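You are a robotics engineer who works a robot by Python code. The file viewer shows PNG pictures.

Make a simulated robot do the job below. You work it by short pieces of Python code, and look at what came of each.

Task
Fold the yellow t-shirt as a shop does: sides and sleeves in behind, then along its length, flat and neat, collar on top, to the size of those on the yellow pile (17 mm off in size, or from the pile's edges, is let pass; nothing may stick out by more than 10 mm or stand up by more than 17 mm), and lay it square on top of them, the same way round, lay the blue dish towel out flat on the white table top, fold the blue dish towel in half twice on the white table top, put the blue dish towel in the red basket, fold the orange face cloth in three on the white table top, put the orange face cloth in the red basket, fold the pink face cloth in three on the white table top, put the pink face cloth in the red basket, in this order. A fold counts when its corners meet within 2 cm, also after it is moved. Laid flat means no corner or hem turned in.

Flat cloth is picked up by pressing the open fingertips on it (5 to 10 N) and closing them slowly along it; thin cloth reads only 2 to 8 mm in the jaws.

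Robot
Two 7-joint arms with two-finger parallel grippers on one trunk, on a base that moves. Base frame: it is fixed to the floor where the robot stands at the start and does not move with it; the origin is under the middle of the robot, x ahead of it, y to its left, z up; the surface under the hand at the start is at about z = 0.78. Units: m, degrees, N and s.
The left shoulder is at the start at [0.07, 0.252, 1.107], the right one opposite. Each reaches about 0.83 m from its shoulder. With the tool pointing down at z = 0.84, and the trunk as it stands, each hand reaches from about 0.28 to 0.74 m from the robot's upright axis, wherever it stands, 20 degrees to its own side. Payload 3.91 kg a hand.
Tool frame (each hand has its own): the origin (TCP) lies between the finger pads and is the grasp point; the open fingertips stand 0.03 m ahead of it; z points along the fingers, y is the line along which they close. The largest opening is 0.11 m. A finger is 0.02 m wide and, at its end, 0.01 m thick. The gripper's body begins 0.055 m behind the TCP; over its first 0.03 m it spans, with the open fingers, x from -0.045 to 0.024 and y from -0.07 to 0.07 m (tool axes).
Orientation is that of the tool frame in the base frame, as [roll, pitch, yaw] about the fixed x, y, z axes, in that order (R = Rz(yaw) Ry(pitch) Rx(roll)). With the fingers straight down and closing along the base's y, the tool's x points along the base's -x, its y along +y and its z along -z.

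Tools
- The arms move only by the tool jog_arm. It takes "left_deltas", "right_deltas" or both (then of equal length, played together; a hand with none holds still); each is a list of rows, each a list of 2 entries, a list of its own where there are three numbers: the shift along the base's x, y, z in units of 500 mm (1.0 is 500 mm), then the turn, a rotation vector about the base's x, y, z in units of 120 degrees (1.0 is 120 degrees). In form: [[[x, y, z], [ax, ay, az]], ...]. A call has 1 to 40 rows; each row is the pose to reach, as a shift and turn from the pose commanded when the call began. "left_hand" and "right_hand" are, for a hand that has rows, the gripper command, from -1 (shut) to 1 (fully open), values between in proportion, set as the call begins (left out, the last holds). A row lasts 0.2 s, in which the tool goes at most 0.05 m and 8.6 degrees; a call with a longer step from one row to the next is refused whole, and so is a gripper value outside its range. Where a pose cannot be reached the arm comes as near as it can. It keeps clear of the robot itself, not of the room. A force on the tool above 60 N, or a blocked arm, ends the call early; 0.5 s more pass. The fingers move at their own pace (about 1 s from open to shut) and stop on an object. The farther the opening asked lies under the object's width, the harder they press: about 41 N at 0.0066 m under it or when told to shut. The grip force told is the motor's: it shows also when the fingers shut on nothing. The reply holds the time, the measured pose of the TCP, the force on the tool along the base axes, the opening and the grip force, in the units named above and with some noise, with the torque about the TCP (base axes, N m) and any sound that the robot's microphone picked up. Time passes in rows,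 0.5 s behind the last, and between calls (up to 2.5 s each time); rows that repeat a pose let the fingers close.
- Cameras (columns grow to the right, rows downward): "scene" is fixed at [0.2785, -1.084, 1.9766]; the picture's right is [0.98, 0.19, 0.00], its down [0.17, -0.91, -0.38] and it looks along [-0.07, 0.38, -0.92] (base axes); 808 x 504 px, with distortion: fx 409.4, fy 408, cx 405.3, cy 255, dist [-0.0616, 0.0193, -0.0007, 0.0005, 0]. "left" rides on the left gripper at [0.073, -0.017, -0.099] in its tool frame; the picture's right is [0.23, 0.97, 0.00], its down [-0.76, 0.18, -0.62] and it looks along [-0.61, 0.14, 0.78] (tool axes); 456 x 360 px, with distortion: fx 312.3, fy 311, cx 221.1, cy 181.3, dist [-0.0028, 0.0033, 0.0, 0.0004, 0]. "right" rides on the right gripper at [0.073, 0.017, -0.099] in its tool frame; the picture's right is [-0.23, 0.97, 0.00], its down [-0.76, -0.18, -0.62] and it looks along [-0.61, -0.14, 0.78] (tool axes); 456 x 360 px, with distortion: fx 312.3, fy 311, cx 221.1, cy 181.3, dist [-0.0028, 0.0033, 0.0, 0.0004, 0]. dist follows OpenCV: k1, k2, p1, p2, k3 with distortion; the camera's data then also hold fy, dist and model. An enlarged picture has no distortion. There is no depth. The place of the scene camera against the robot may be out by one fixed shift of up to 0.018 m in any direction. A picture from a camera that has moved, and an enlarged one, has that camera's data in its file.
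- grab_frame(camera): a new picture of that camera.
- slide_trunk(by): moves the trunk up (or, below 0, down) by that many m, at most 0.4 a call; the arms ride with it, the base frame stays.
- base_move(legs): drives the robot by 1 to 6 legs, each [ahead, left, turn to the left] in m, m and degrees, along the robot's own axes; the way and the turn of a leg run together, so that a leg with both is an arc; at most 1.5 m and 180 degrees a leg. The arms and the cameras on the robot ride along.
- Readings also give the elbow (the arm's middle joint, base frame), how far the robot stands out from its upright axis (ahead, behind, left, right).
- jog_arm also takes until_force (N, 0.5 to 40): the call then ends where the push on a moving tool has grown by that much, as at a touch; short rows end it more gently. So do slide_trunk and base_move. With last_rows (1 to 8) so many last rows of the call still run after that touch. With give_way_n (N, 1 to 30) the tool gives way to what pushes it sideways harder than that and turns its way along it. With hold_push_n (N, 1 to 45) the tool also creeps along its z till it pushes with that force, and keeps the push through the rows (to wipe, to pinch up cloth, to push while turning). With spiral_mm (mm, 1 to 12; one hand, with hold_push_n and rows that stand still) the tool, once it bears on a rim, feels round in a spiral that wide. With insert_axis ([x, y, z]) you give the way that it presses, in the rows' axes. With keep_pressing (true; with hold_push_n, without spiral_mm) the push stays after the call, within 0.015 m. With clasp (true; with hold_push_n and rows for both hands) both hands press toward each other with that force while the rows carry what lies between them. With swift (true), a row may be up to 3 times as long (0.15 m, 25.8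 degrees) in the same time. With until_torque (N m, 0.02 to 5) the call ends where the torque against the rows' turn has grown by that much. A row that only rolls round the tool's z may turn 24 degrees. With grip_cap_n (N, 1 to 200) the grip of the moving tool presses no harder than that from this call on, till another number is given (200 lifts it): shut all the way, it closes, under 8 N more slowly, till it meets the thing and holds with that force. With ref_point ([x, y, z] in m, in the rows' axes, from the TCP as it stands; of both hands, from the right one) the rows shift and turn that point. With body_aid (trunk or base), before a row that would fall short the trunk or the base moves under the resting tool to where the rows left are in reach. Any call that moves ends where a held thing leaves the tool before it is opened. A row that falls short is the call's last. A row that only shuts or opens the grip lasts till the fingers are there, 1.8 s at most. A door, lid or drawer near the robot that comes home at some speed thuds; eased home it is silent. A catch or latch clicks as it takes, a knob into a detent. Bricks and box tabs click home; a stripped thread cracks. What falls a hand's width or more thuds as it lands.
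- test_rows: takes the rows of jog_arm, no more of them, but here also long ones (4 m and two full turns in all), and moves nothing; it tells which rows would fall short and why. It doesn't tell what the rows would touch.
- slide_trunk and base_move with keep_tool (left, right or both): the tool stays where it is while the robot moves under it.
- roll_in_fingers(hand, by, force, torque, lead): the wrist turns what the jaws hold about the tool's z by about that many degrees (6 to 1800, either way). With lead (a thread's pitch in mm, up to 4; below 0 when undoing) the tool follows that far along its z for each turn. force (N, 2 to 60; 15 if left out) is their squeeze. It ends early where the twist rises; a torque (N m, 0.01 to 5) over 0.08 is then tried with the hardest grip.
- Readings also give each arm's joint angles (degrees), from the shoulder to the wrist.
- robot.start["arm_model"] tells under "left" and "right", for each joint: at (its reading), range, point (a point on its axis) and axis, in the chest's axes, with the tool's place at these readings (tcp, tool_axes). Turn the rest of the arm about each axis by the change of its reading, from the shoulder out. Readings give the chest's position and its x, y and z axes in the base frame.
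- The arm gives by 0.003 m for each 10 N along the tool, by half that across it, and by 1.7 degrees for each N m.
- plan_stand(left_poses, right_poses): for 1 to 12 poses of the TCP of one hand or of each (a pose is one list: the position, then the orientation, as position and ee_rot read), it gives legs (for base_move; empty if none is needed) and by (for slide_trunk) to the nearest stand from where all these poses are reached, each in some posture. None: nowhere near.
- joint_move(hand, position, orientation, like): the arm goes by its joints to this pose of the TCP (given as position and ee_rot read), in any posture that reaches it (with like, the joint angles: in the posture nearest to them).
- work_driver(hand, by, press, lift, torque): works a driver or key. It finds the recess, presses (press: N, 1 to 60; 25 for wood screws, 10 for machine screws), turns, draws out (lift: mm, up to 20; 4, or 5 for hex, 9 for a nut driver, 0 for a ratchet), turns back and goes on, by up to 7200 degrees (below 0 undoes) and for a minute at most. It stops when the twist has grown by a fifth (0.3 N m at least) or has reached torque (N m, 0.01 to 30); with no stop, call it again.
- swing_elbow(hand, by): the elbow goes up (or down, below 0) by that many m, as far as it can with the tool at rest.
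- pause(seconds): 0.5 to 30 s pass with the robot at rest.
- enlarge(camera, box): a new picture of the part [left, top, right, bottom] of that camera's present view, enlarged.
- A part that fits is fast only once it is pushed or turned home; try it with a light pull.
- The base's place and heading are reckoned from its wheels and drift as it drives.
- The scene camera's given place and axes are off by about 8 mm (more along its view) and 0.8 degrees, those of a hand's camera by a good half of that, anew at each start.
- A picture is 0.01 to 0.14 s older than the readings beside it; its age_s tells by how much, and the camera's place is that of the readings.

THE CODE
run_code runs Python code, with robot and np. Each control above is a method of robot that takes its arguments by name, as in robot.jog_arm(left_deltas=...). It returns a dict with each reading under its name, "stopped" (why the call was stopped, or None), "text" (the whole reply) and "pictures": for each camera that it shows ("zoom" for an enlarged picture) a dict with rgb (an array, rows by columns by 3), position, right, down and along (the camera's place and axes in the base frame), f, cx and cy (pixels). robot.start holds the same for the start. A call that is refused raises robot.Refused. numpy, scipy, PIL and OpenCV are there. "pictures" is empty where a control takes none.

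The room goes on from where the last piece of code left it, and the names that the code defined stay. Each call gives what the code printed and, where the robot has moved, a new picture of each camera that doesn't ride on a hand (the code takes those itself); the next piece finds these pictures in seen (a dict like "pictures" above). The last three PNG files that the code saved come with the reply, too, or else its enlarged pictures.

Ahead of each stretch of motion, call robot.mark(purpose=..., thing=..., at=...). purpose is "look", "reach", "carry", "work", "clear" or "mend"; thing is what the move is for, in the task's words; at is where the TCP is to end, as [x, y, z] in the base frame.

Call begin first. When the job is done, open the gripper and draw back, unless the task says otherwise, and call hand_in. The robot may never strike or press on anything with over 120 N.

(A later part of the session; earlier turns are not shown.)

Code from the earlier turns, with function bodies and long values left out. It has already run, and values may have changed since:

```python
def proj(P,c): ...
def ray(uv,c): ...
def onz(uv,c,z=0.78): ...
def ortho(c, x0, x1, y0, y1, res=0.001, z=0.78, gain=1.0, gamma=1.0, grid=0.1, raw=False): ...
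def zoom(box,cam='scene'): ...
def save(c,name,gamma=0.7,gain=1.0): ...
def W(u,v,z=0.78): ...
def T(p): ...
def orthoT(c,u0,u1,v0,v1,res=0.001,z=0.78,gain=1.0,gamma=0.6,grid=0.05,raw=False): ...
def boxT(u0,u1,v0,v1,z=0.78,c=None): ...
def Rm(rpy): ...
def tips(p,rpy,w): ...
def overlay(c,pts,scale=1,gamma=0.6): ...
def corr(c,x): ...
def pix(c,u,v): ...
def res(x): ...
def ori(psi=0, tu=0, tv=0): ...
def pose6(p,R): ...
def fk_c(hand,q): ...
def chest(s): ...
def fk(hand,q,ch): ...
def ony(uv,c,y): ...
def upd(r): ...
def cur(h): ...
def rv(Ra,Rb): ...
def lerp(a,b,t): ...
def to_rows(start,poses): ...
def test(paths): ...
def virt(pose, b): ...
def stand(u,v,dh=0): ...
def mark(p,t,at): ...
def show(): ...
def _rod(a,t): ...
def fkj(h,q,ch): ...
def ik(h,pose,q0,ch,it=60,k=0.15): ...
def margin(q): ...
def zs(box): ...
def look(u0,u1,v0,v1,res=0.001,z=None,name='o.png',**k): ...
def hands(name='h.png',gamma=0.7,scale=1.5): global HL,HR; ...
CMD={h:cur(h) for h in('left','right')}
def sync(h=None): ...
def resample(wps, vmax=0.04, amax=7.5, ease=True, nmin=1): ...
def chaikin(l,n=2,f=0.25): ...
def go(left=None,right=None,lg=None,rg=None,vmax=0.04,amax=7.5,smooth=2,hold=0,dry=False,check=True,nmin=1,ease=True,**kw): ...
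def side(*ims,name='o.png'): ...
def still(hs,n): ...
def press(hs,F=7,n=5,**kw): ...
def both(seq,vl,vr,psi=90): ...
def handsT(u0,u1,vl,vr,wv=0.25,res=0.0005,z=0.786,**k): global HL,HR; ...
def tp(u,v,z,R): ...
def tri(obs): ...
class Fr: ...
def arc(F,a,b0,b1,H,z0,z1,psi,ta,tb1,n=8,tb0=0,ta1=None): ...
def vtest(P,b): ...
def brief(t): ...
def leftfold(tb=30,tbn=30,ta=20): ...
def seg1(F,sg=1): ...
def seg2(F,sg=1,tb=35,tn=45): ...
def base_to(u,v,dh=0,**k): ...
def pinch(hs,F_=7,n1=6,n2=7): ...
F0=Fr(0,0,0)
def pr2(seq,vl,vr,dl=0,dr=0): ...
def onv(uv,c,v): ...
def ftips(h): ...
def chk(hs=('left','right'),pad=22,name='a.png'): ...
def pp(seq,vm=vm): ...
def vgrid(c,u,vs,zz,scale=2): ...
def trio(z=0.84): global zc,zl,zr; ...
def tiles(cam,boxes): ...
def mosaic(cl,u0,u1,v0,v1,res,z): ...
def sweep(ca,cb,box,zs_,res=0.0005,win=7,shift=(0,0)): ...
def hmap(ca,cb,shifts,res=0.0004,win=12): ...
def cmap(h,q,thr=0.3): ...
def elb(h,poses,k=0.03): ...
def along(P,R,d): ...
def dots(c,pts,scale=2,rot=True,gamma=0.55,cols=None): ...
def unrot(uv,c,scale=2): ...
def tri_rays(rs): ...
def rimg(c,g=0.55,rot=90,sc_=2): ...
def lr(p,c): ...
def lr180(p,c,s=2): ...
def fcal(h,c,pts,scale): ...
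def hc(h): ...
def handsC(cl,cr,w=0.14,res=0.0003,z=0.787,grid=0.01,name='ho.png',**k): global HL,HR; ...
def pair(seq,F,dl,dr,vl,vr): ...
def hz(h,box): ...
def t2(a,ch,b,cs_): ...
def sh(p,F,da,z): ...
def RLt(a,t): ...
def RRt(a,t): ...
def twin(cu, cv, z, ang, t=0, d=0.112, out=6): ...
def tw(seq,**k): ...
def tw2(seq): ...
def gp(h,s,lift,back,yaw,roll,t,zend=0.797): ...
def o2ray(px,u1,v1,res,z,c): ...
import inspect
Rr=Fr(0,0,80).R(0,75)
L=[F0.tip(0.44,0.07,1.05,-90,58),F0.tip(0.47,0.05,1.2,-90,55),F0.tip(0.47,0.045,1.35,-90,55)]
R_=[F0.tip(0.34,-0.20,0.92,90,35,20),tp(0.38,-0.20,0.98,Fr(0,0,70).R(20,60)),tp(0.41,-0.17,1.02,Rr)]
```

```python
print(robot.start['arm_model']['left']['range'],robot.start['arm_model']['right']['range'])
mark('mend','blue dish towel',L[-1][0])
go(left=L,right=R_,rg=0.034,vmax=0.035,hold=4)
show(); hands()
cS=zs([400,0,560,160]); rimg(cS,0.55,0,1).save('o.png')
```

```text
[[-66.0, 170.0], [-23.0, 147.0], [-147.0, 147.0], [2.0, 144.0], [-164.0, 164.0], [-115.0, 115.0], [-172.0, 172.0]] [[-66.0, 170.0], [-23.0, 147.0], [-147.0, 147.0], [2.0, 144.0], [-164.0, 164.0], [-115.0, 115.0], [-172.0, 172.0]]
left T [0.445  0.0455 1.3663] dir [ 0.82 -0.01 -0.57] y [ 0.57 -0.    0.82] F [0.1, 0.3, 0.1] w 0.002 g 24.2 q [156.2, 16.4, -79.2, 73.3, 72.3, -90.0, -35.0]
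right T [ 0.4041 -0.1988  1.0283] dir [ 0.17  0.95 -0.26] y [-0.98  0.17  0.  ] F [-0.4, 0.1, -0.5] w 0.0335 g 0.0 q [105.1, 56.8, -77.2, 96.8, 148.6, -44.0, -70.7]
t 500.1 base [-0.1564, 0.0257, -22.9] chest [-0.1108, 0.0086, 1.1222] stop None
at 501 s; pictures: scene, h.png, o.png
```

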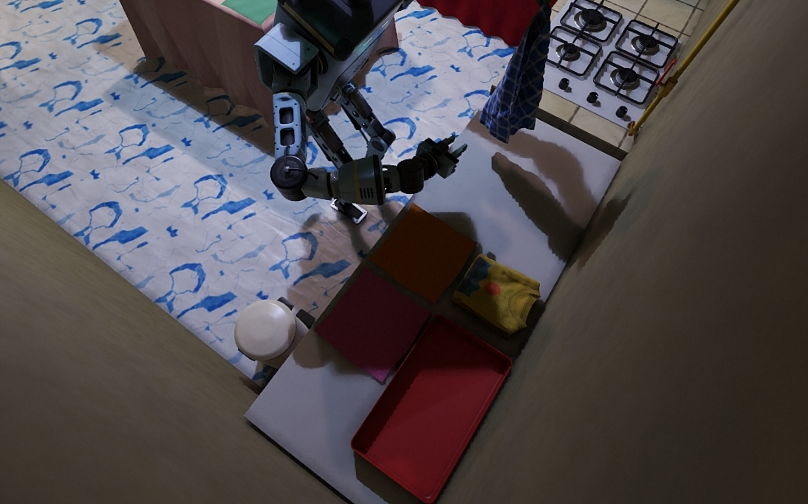

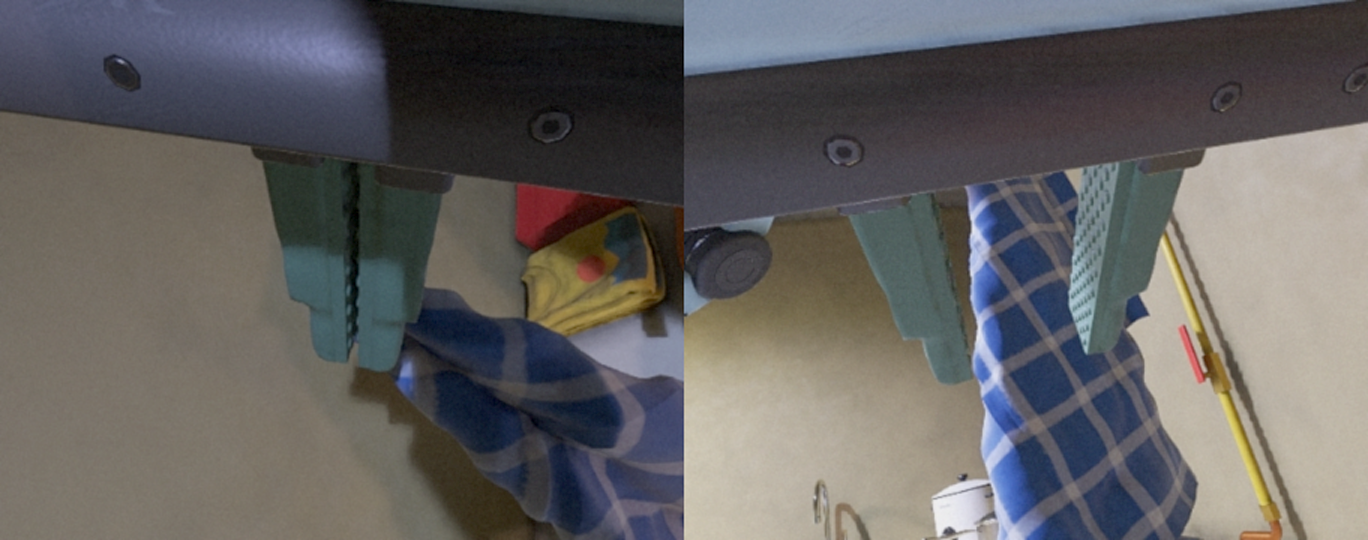

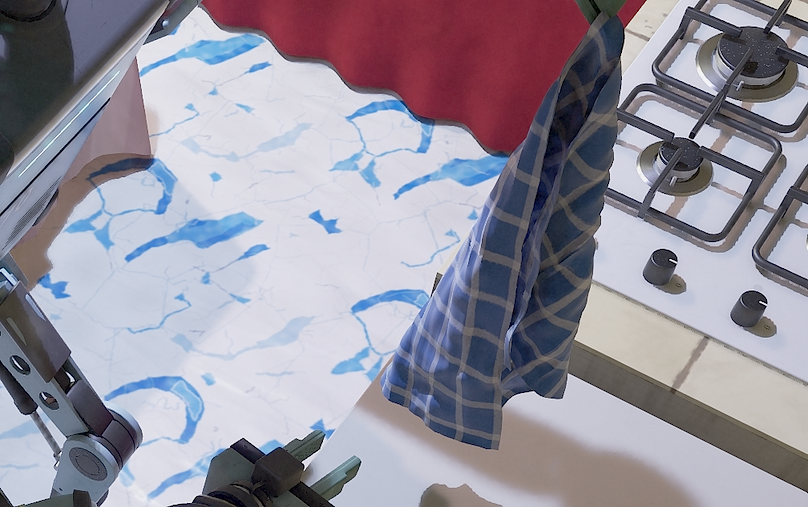

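```python
cR=hc('right'); cS=zs([465,55,555,150])
side(rimg(cR,0.55,180,2),rimg(cS,0.5,0,1))
print(T(cR['position']))
for px in [(498,448),(566,398),(385,395),(438,275)]:
    c0=zs([400,0,560,160]); print(px,[T(onz(px,c0,z)).round(3) for z in (0.85,0.95,1.05)])
```

```text
[ 0.37170813 -0.30888491  0.98379587]
(498, 448) [array([0.506, 0.07 , 0.85 ]), array([ 0.521, -0.014,  0.95 ]), array([ 0.537, -0.098,  1.05 ])]
(566, 398) [array([0.537, 0.176, 0.85 ]), array([0.549, 0.082, 0.95 ]), array([ 0.562, -0.011,  1.05 ])]
(385, 395) [array([0.365, 0.061, 0.85 ]), array([ 0.393, -0.022,  0.95 ]), array([ 0.421, -0.105,  1.05 ])]
(438, 275) [array([0.328, 0.251, 0.85 ]), array([0.359, 0.151, 0.95 ]), array([0.39 , 0.051, 1.05 ])]
at 505 s; pictures: o.png
```

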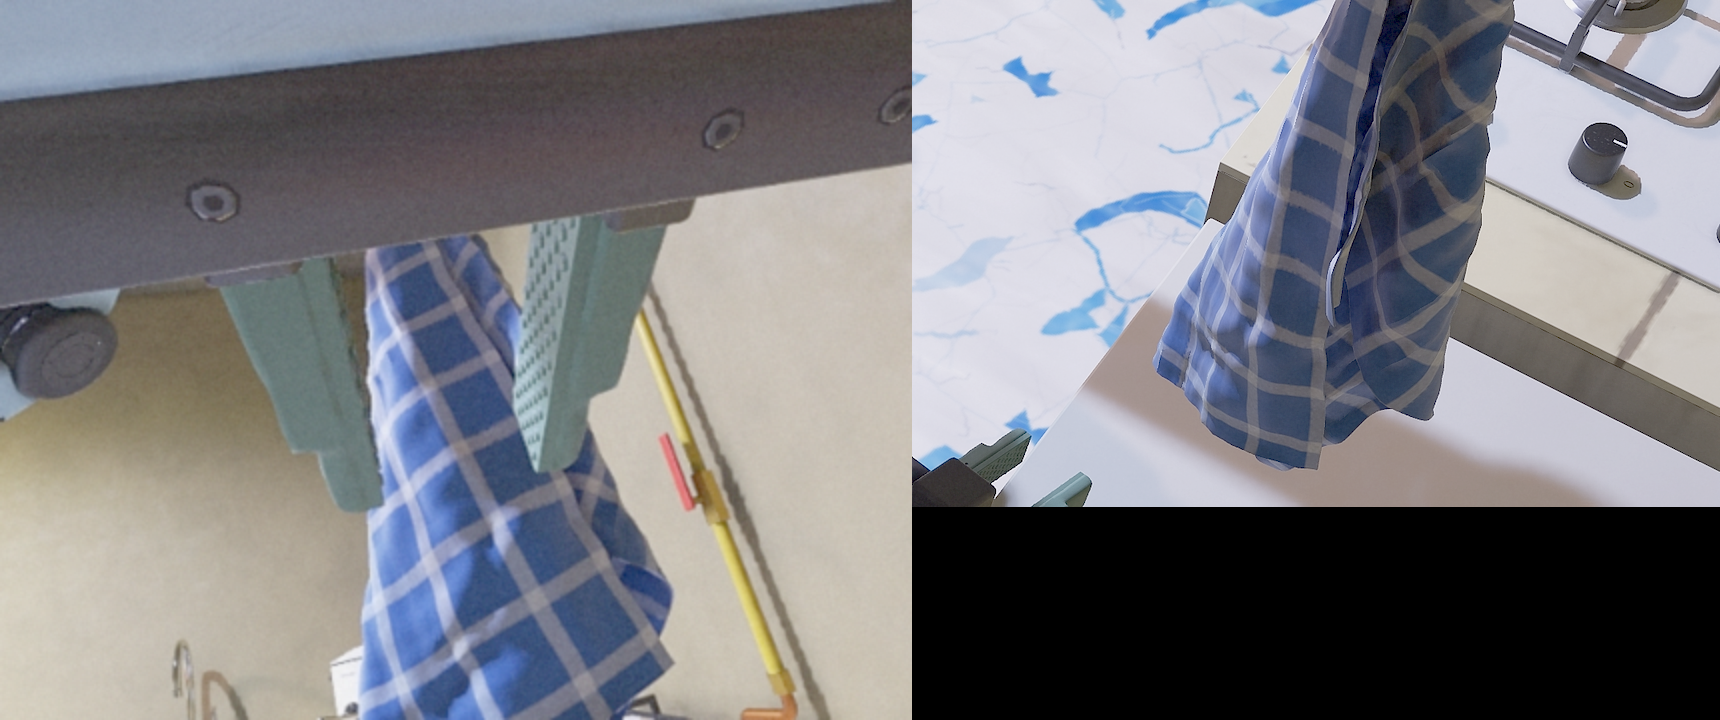

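```python
cR=hc('right'); cS=zs([465,55,555,150])
side(rimg(cR,0.55,180,2),rimg(cS,0.5,0,1))
```

```text
at 507 s; pictures: o.png
```

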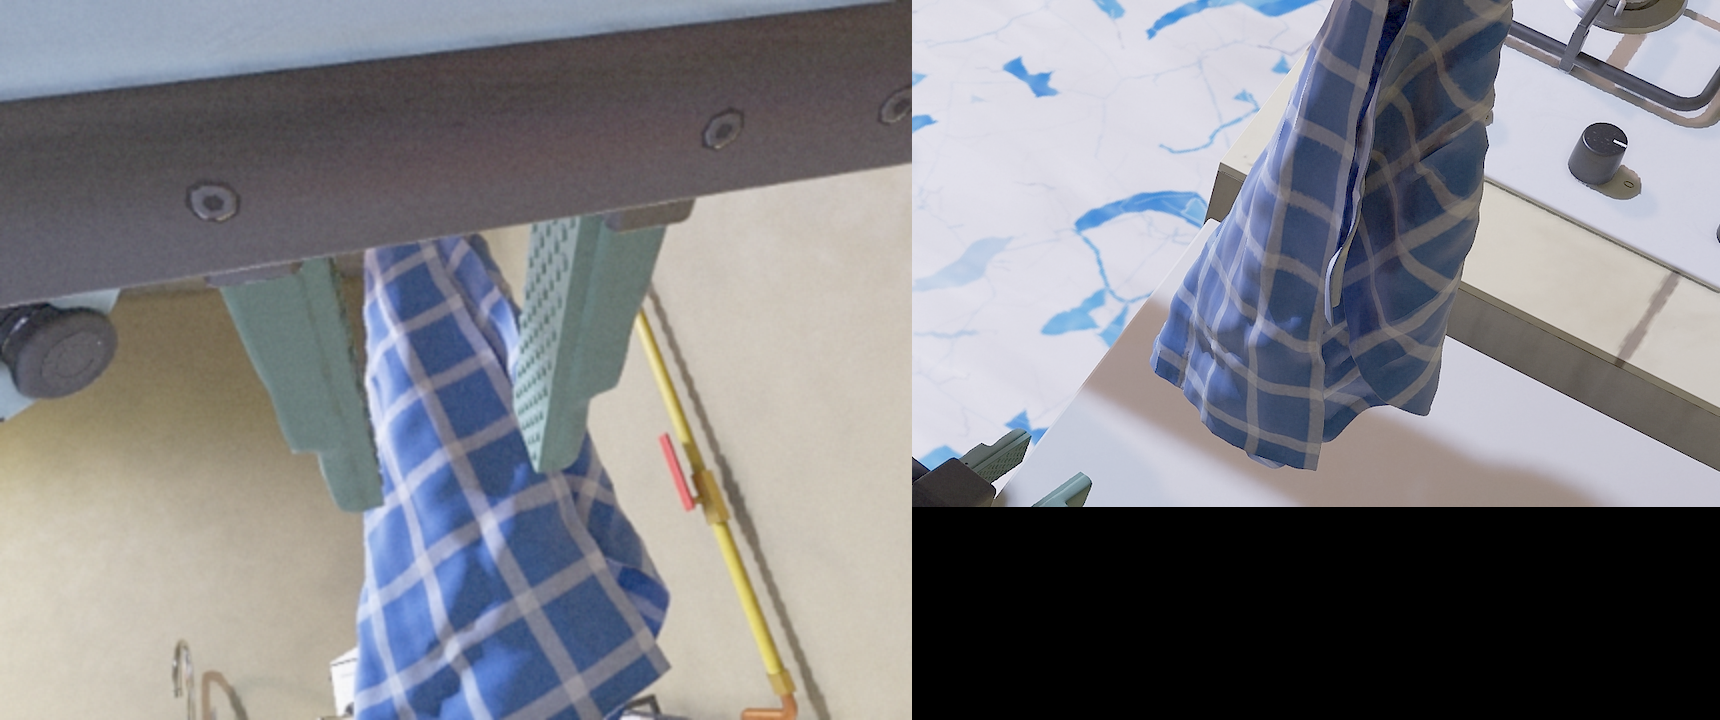

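```python
pairs={'D':((670,667),(405,470)),'e1':((648,638),(402,448)),'e2':((592,565),(404,393)),'s1':((568,686),(339,432)),'s2':((527,603),(342,382))}
Q={}
for k,(a,b) in pairs.items():
    Q[k],e=t2(a,cR,b,cS); print(k,Q[k],e)
print(np.linalg.norm(Q['e1']-Q['e2']),np.linalg.norm(Q['e1']-Q['s1']),np.linalg.norm(Q['s1']-Q['s2']),np.linalg.norm(Q['D']-np.array([0.47,0.045,1.35])))
n=np.cross(Q['e2']-Q['e1'],Q['s1']-Q['e1']); print(n/np.linalg.norm(n))
```

```text
D [ 0.5239 -0.0239  0.9481] [0.003, 0.003]
e1 [ 0.5176 -0.0228  0.9619] [0.0037, 0.0037]
e2 [ 0.5049 -0.0164  0.9974] [0.0025, 0.0025]
s1 [ 0.4768 -0.0224  0.9508] [0.0011, 0.0011]
s2 [ 0.4682 -0.02    0.9871] [0.0013, 0.0013]
0.03824264635194584 0.04228486726950902 0.03738194751480987 0.411310138460019
[-0.05287459 -0.98589034  0.15882228]
at 507 s; pictures: none, as the robot has not moved
```

```python
L=[tp(0.48,0.045,1.35,Fr(0,0,-40).R(-90,55)),tp(0.48,0.045,1.35,Fr(0,0,-78).R(-90,55))]
Rr=Fr(0,0,92).R(0,75)
R_=[tp(0.415,-0.15,1.0,Fr(0,0,86).R(0,75)),tp(0.42,-0.115,0.985,Rr)]
go(left=L,right=R_,dry=True); elb('left',L); elb('right',R_)
```

```text
12 rows: every row is in reach
left [144.  23. -62.  67.  89. -79. -79.] 0.0 elbow [0.192 0.324 1.261] wrist [0.342 0.161 1.476]
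left [ 150.    4.  -48.   11.  104. -100. -140.] 0.0002 elbow [0.188 0.219 1.301] wrist [0.442 0.221 1.476]
right [ 93.  48. -61.  90. 138. -55. -68.] 0.0 elbow [ 0.136 -0.517  1.02 ] wrist [ 0.4   -0.362  1.057]
right [ 88.  38. -52.  82. 129. -64. -67.] 0.0 elbow [ 0.16  -0.471  0.986] wrist [ 0.427 -0.327  1.042]
at 507 s; pictures: scene
```

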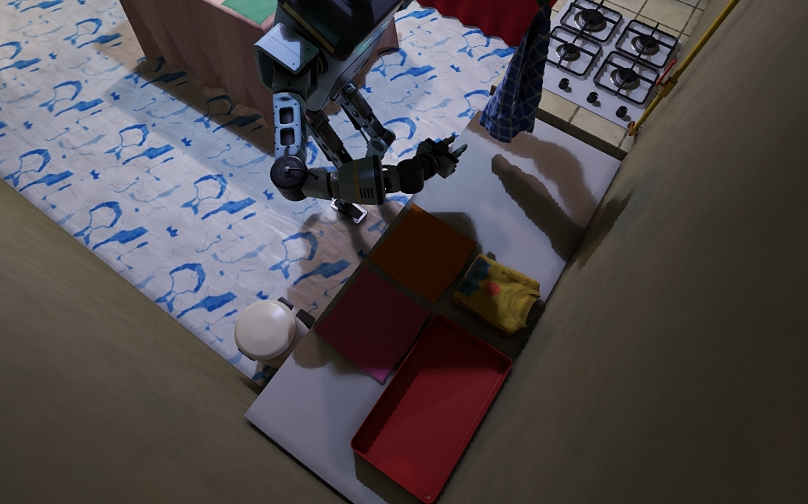

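```python
L=[tp(0.46,0.045,1.345,Fr(0,0,-40).R(-90,55)),tp(0.45,0.045,1.34,Fr(0,0,-76).R(-90,55))]
Rr=Fr(0,0,96).R(0,75)
R_=[tp(0.405,-0.15,0.995,Fr(0,0,88).R(0,75)),tp(0.403,-0.115,0.975,Rr)]
elb('left',L)
mark('mend','blue dish towel',R_[-1][0])
go(left=L,right=R_,rg=0.03,amax=6,hold=5)
show()
cR=hc('right'); cS=zs([445,45,555,160])
side(rimg(cR,0.55,180,2),rimg(cS,0.5,0,1))
```

```text
left [144.  26. -61.  74.  89. -80. -75.] 0.0 elbow [0.188 0.338 1.257] wrist [0.322 0.161 1.471]
left [ 139.   18.  -49.   49.  108.  -93. -119.] 0.0 elbow [0.208 0.3   1.244] wrist [0.406 0.22  1.466]
left T [0.4428 0.0689 1.3561] dir [ 0.2  -0.8  -0.57] y [ 0.14 -0.55  0.82] F [0.3, 0.7, 0.2] w 0.0016 g 25.2 q [140.3, 19.9, -53.2, 49.9, 112.0, -90.6, -119.2]
right T [ 0.4057 -0.1433  0.9834] dir [-0.1   0.96 -0.26] y [-0.99 -0.1  -0.  ] F [-0.6, -0.2, -0.5] w 0.0296 g 0.0 q [95.7, 41.7, -67.3, 82.7, 142.6, -61.6, -76.7]
t 510.7 base [-0.1564, 0.0257, -22.9] chest [-0.1107, 0.0085, 1.122] stop None
at 511 s; pictures: scene, o.png
```

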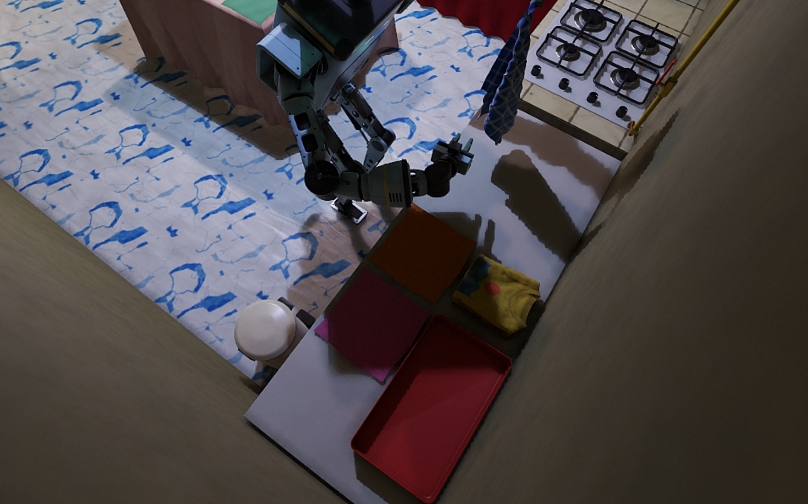

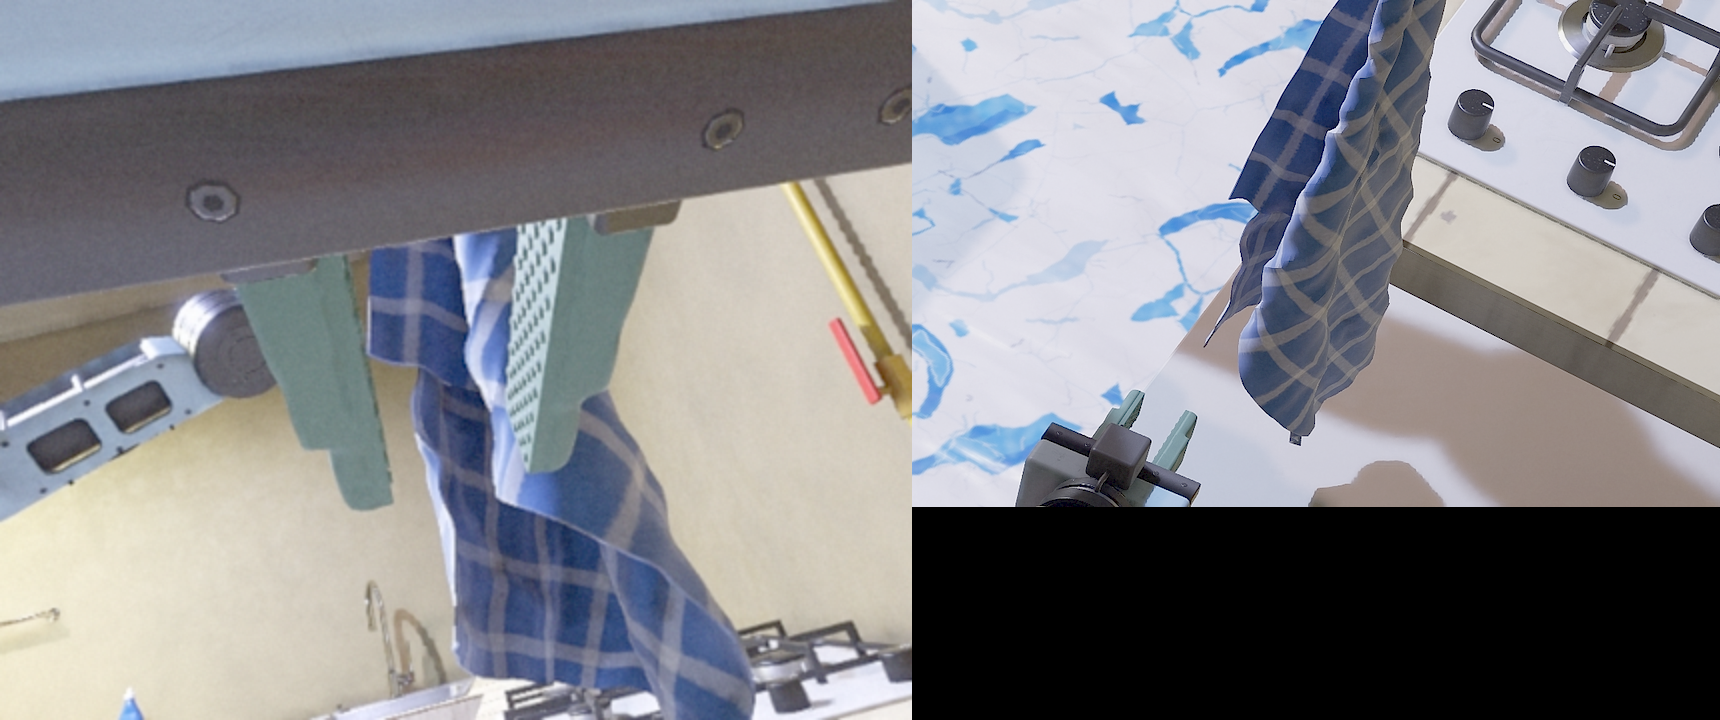

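```python
cR=hc('right'); cS=zs([445,45,555,160])
side(rimg(cR,0.55,180,2),rimg(cS,0.5,0,1))
```

```text
at 512 s; pictures: o.png
```

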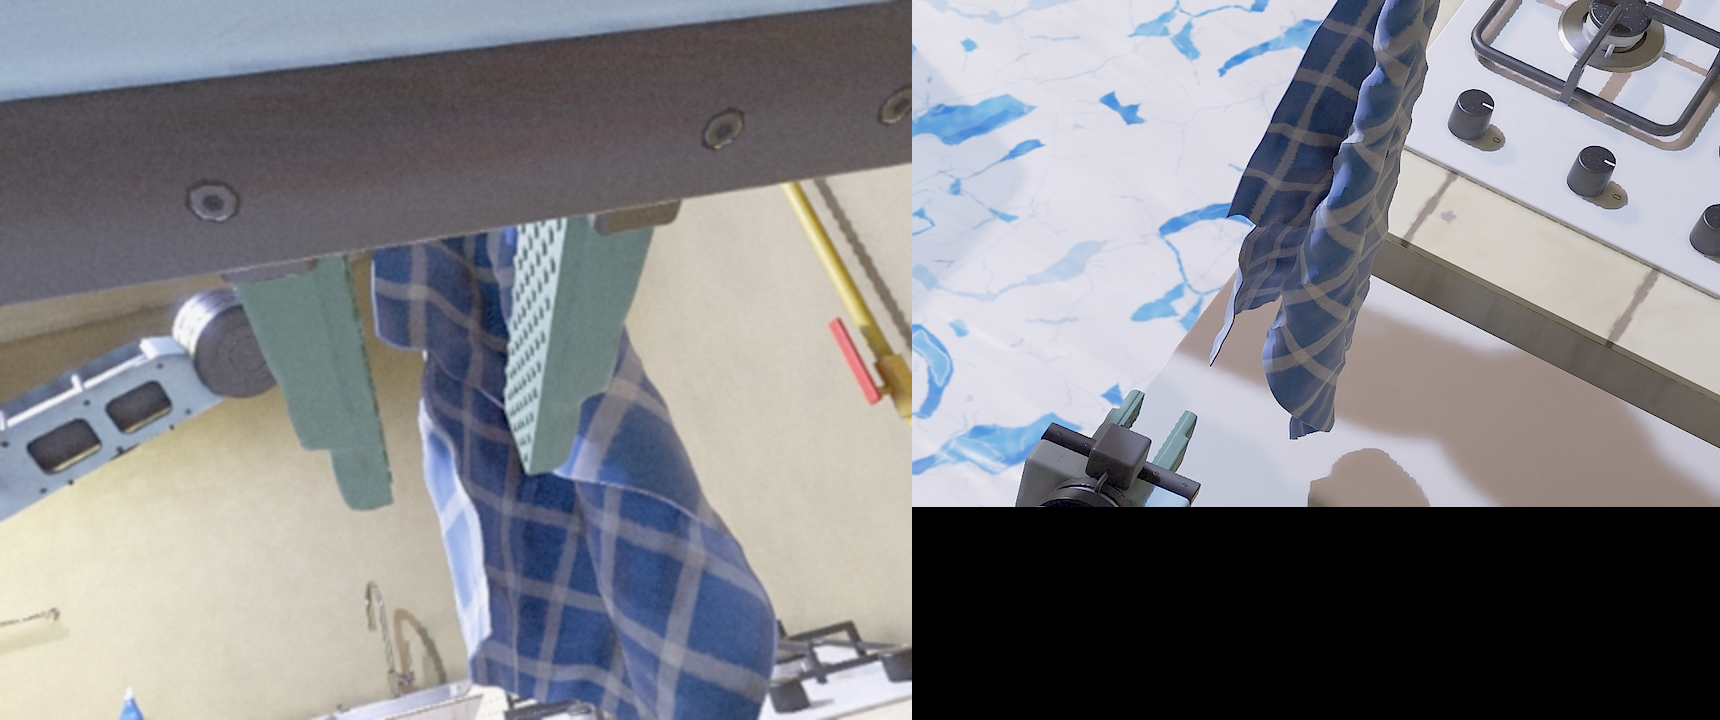

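```python
cR=hc('right'); cS=zs([445,45,555,160])
side(rimg(cR,0.55,180,2),rimg(cS,0.5,0,1))
```

```text
at 512 s; pictures: o.png
```

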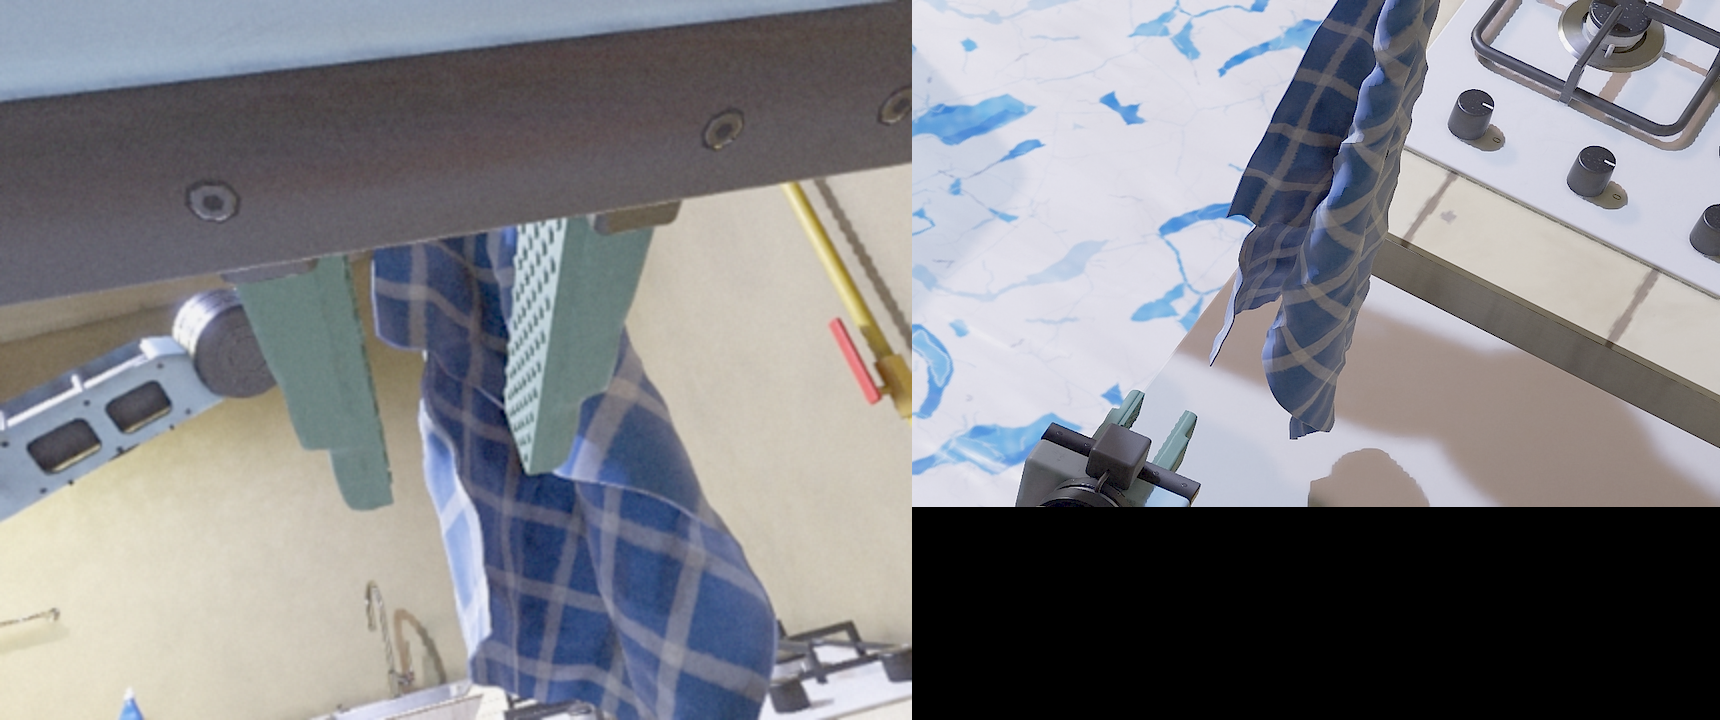

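```python
upd(robot.pause(seconds=3))
cR=hc('right'); cS=zs([455,55,545,155])
side(rimg(cR,0.55,180,2),rimg(cS,0.5,0,1))
```

```text
at 515 s; pictures: scene, o.png
```

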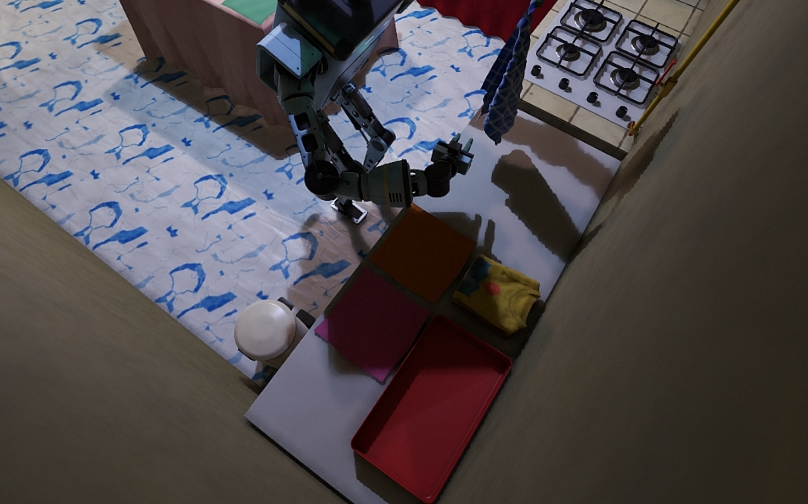

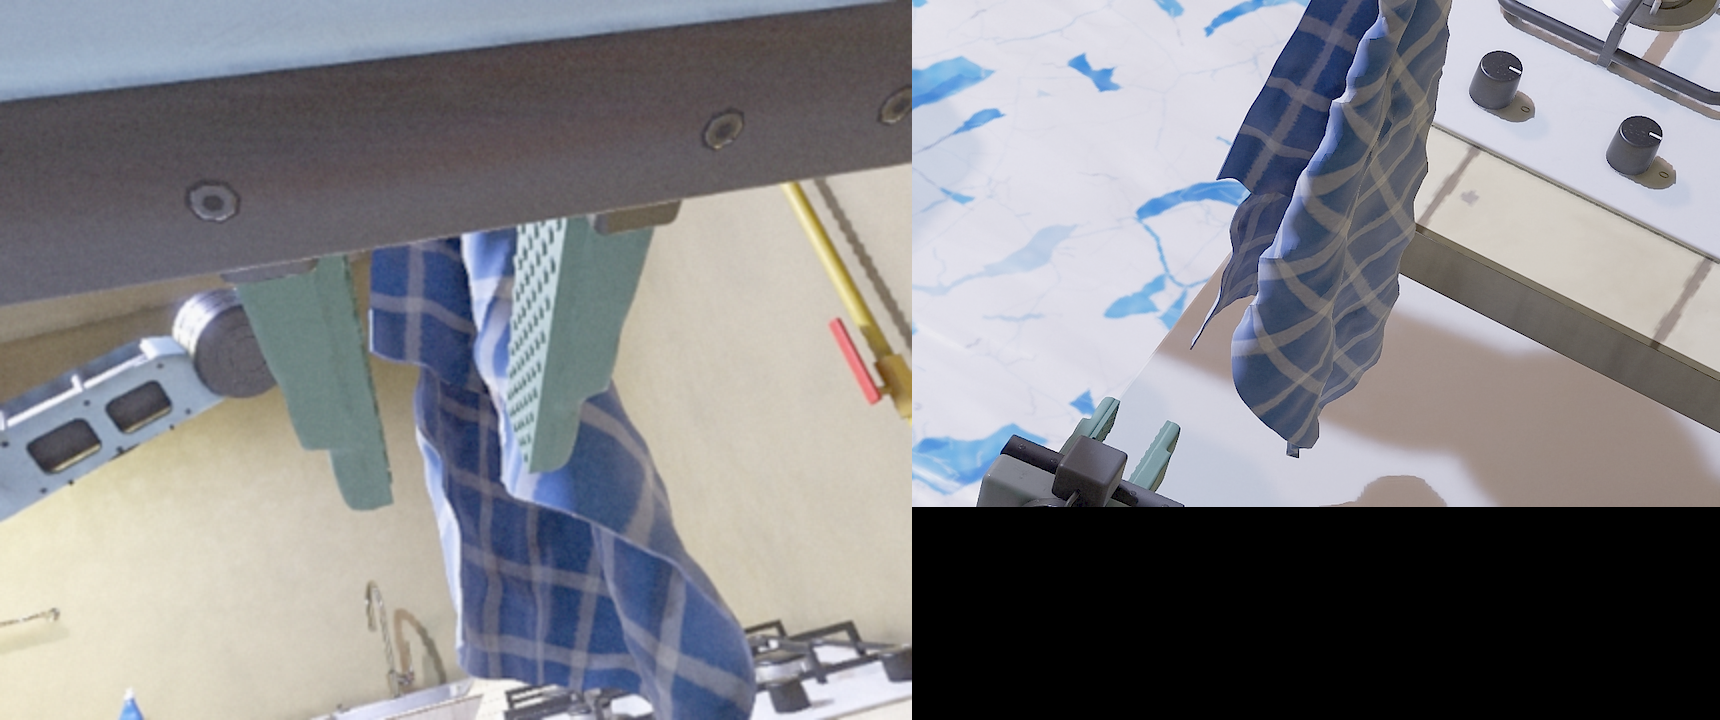

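```python
A_=np.array([0.45,0.045,1.34])
for k,(a,b) in {'P1':((372,355),(306,179)),'P2':((462,670),(279,349)),'P3a':((505,490),(346,260)),'P3b':((505,490),(320,345)),'P3c':((505,490),(385,180)),'P4':((755,690),(405,440))}.items():
    q,e=t2(a,cR,b,cS); print(k,q,e,np.linalg.norm(q-A_).round(3))
cL=hc('left'); c2=zs([470,0,560,100]); side(rimg(cL,0.5,180,2),rimg(c2,0.5,0,1))
```

```text
P1 [0.3735 0.0062 1.0605] [0.0006, 0.0006] 0.292
P2 [0.3862 0.0017 0.9239] [0.0011, 0.0011] 0.423
P3a [0.4122 0.0273 0.992 ] [0.0083, 0.0083] 0.35
P3b [ 0.4187 -0.027   0.9796] [0.0014, 0.0014] 0.369
P3c [0.4099 0.085  1.004 ] [0.0139, 0.0139] 0.341
P4 [0.487  0.0055 0.8958] [0.0039, 0.0039] 0.447
at 515 s; pictures: o.png
```

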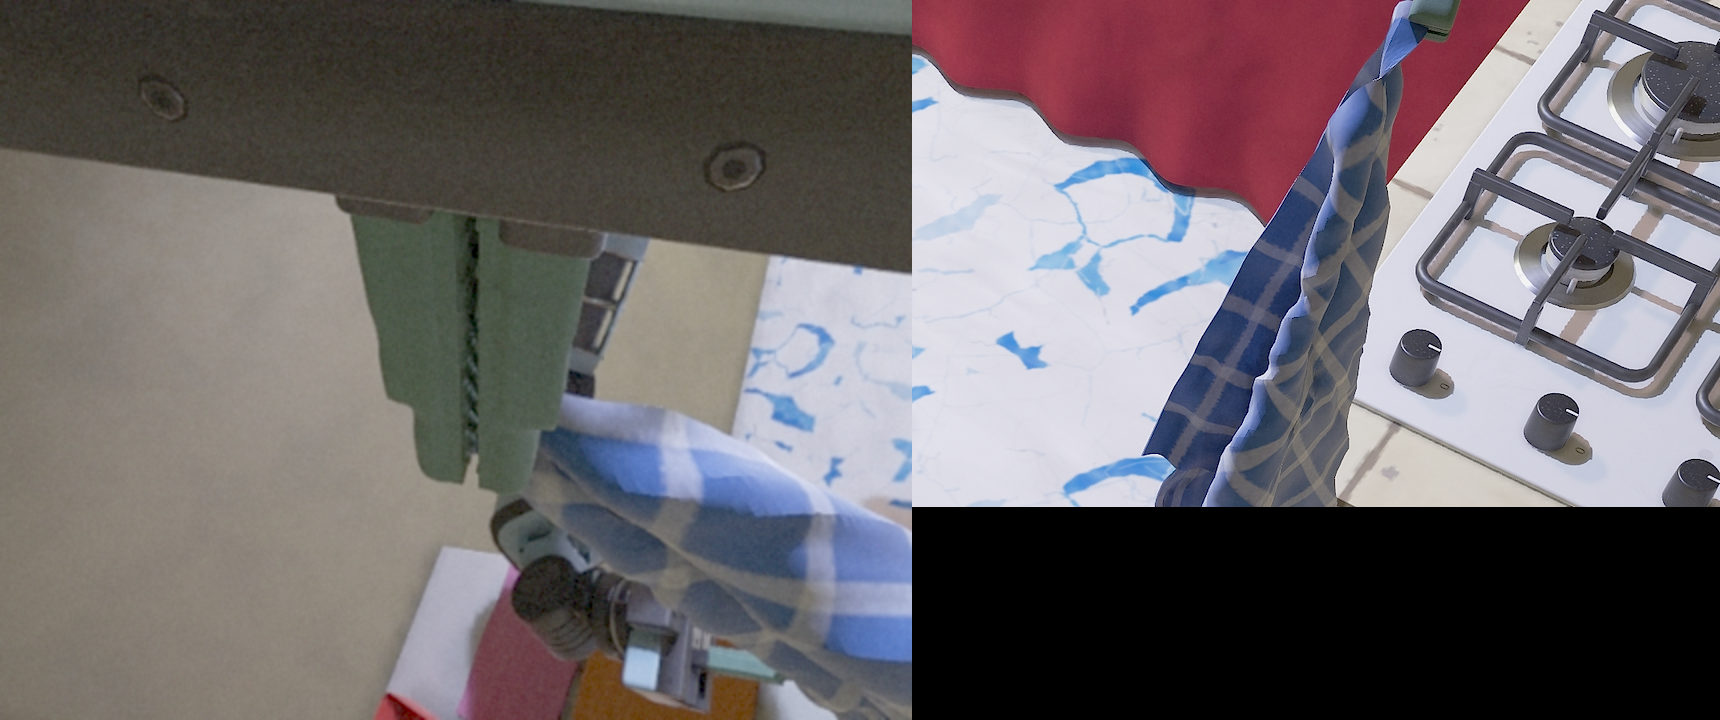

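```python
cRz=hz('right',[215,150,300,235]); cSz=zs([476,72,512,104])
side(rimg(cRz,0.5,180,2),rimg(cSz,0.45,0,1)); print(cRz['rgb'].shape)
```

```text
(360, 456, 3)
at 515 s; pictures: o.png
```

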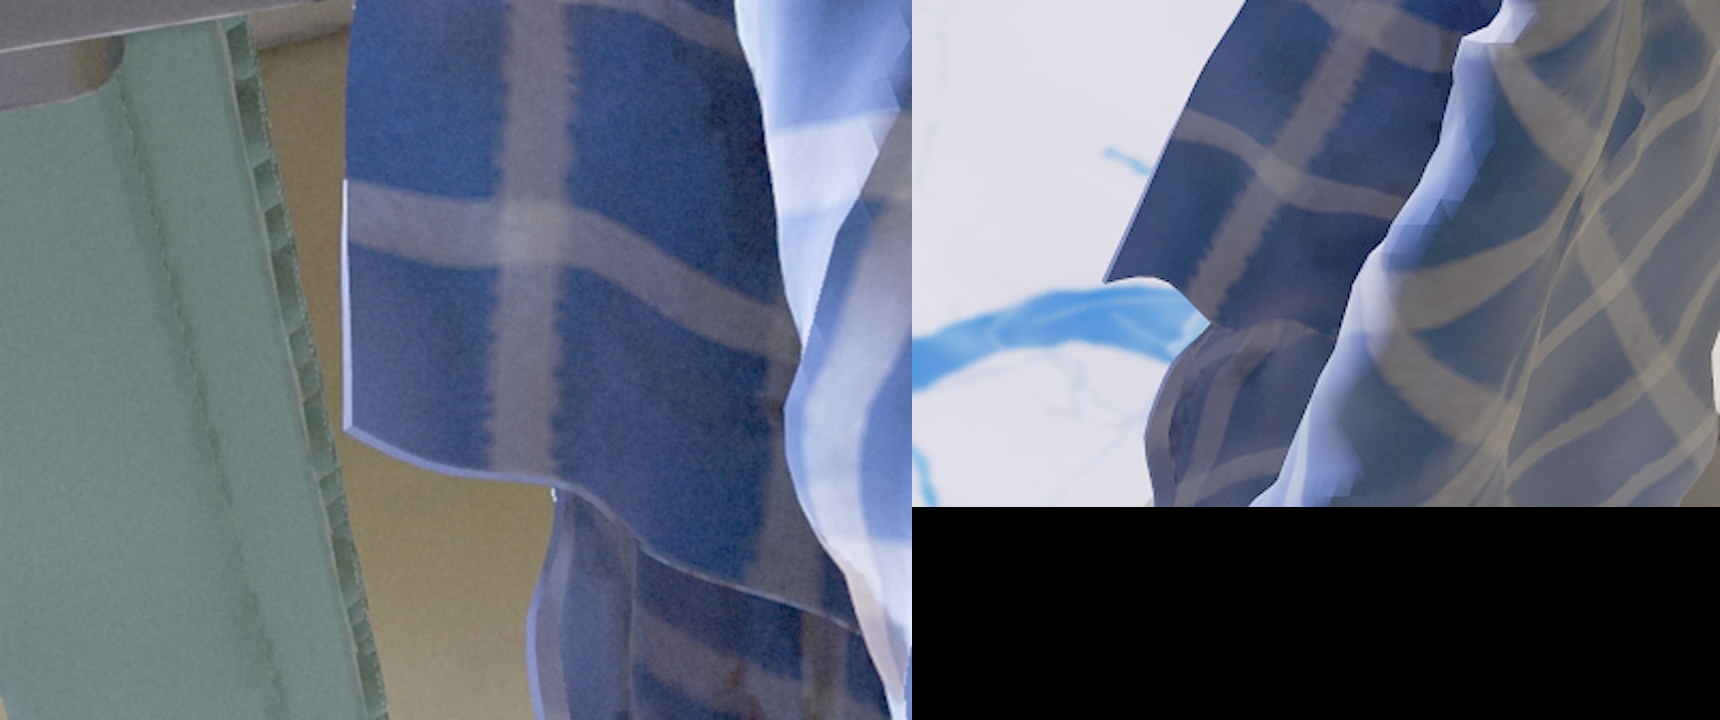

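```python
pairs={'C':((345,430),(1104-912,281)),'e1':((345,213),(1181-912,123)),'b1':((522,480),(1196-912,305)),'x11':((535,232),(1275-912,178))}
Q={}
for k,(a,b) in pairs.items():
    Q[k],e=t2(a,cRz,b,cSz); print(k,Q[k],e)
for a,b in(('C','e1'),('C','b1'),('e1','x11'),('b1','x11')): d=Q[b]-Q[a]; print(a,b,d.round(4),np.linalg.norm(d).round(4))
print(np.linalg.norm(Q['C']-A_))
```

```text
C [0.3733 0.004  1.062 ] [0.0004, 0.0004]
e1 [0.3766 0.0145 1.0945] [0.0002, 0.0002]
b1 [0.3898 0.0144 1.0563] [0.0012, 0.0012]
x11 [0.397  0.0184 1.089 ] [0.0011, 0.0011]
C e1 [0.0033 0.0105 0.0325] 0.0343
C b1 [ 0.0165  0.0104 -0.0057] 0.0203
e1 x11 [ 0.0204  0.0039 -0.0055] 0.0215
b1 x11 [0.0072 0.004  0.0327] 0.0337
0.29128661143279483
at 515 s; pictures: none, as the robot has not moved
```

```python
def curve_match(a,ch,curve,cs_):
    best=None
    for i in range(len(curve)-1):
        for s in np.linspace(0,1,21):
            b=np.array(curve[i])*(1-s)+np.array(curve[i+1])*s
            q,e=t2(a,ch,b,cs_)
            if best is None or e[0]<best[1]: best=(q,e[0],b)
    return best
cv_=[(x-912,y) for x,y in [(1260,270),(1211,322),(1172,360),(1145,430),(1155,505)]]
for a in [(555,490),(552,540),(528,620),(535,715)]: print(a,curve_match(a,cRz,cv_,cSz))
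Cc=Q['C']; n_=np.array([0.89,0.36,-0.27]); e_=np.array([0.15,0.2,0.96])
for yaw in(25,35,45):
    Rg=Fr(0,0,yaw).R(0,75); g=Cc+0.02*n_+0.013*e_
    G=tp(*g,Rg); P=[tp(0.37,-0.09,1.04,Fr(0,0,65).R(0,75)),(G[0]-0.05*Rg[:,2],Rg),G]
    print(yaw,g); go(right=P,dry=True); elb('right',P)
```

```text
(555, 490) (array([0.394 , 0.0212, 1.0569]), 0.0, array([325.95, 293.4 ]))
(552, 540) (array([0.3924, 0.0241, 1.0521]), 0.0, array([321.05, 298.6 ]))
(528, 620) (array([0.3881, 0.0216, 1.0422]), 0.0, array([285.35, 335.3 ]))
(535, 715) (array([0.3861, 0.0322, 1.0346]), 0.0, array([295.1, 325.8]))
25 [0.39305 0.0138  1.06908]
12 rows: every row is in reach
right [ 126.   56. -101.  121.   92.   -8.   -2.] 0.0 elbow [ 0.123 -0.546  1.133] wrist [ 0.28  -0.283  1.097]
right [105.  22. -72. 133.  15. -89.  71.] 0.0 elbow [ 0.225 -0.383  1.046] wrist [ 0.157 -0.096  1.139]
right [104.  20. -74. 123.  13. -81.  70.] 0.0 elbow [ 0.227 -0.371  1.039] wrist [ 0.201 -0.076  1.126]
35 [0.39305 0.0138  1.06908]
10 rows: every row is in reach
right [ 126.   56. -101.  121.   92.   -8.   -2.] 0.0 elbow [ 0.123 -0.546  1.133] wrist [ 0.28  -0.283  1.097]
right [105.  30. -70. 134.  22. -73.  66.] 0.0 elbow [ 0.208 -0.429  1.048] wrist [ 0.179 -0.136  1.139]
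right [103.  25. -72. 124.  19. -68.  64.] 0.0 elbow [ 0.216 -0.404  1.038] wrist [ 0.219 -0.108  1.126]
45 [0.39305 0.0138  1.06908]
9 rows: every row is in reach
right [ 126.   56. -101.  121.   92.   -8.   -2.] 0.0 elbow [ 0.123 -0.546  1.133] wrist [ 0.28  -0.283  1.097]
right [106.  38. -71. 131.  31. -55.  59.] 0.0 elbow [ 0.188 -0.468  1.058] wrist [ 0.209 -0.171  1.139]
right [104.  31. -71. 122.  28. -53.  56.] 0.0 elbow [ 0.206 -0.432  1.045] wrist [ 0.243 -0.136  1.126]
at 515 s; pictures: scene
```

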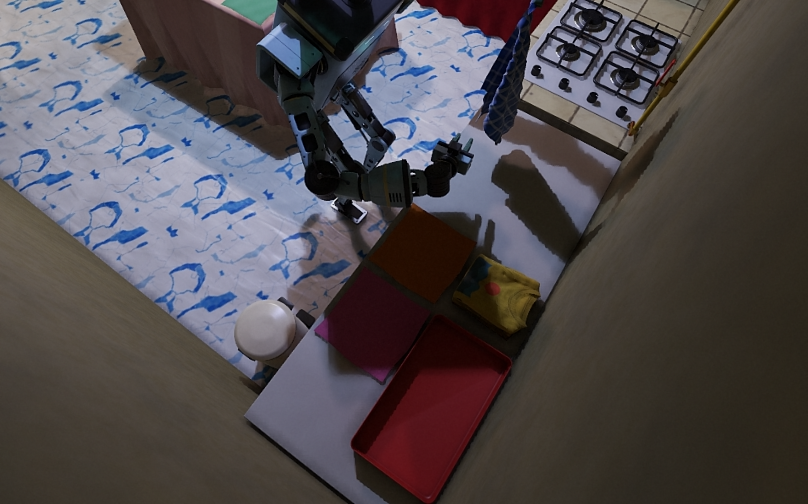

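```python
Rg=Fr(0,0,33).R(0,73); g=Cc+0.016*n_+0.012*e_
G=tp(*g,Rg); P=[tp(0.385,-0.10,1.01,Fr(0,0,80).R(0,56)),tp(0.35,-0.06,1.06,Fr(0,0,50).R(0,56)),(G[0]-0.045*Rg[:,2],Rg)]
elb('right',resample({'right':chaikin([CMD['right']]+P,2)},0.03,6)['right'][::2])
mark('mend','blue dish towel',G[0])
go(right=P,rg=0.034,vmax=0.03,amax=6,hold=2); show()
cR=hc('right'); cS=zs([455,55,545,155])
side(rimg(cR,0.55,180,2),rimg(cS,0.5,0,1))
```

```text
right [ 90.  41. -57.  86. 131. -63. -67.] 0.0 elbow [ 0.157 -0.484  0.999] wrist [ 0.416 -0.322  1.045]
right [ 94.  44. -58.  97. 117. -57. -47.] 0.0 elbow [ 0.154 -0.498  1.019] wrist [ 0.381 -0.302  1.093]
right [100.  46. -62. 108. 102. -53. -23.] 0.0 elbow [ 0.155 -0.507  1.046] wrist [ 0.338 -0.275  1.133]
right [106.  46. -66. 118.  84. -51.   5.] 0.0 elbow [ 0.159 -0.508  1.068] wrist [ 0.291 -0.244  1.158]
right [108.  43. -66. 126.  65. -57.  32.] 0.0 elbow [ 0.172 -0.494  1.077] wrist [ 0.245 -0.21   1.172]
right [108.  37. -67. 131.  46. -66.  52.] 0.0 elbow [ 0.192 -0.466  1.072] wrist [ 0.208 -0.173  1.169]
right [106.  30. -70. 133.  27. -75.  65.] 0.0 elbow [ 0.21  -0.428  1.057] wrist [ 0.182 -0.135  1.151]
left T [0.4433 0.0685 1.3571] dir [ 0.19 -0.8  -0.57] y [ 0.13 -0.56  0.82] F [0.2, 0.4, 0.3] w 0.0016 g 24.7 q [140.6, 19.5, -53.1, 48.8, 112.2, -91.2, -119.9]
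right T [ 0.3282 -0.0269  1.0912] dir [ 0.8   0.52 -0.29] y [-0.54  0.84 -0.  ] F [-0.4, -0.5, -0.5] w 0.0335 g 0.0 q [123.8, 30.9, -87.7, 133.1, 24.5, -70.5, 83.2]
t 518.6 base [-0.1564, 0.0257, -22.9] chest [-0.1107, 0.0084, 1.1216] stop None
at 519 s; pictures: scene, o.png
```

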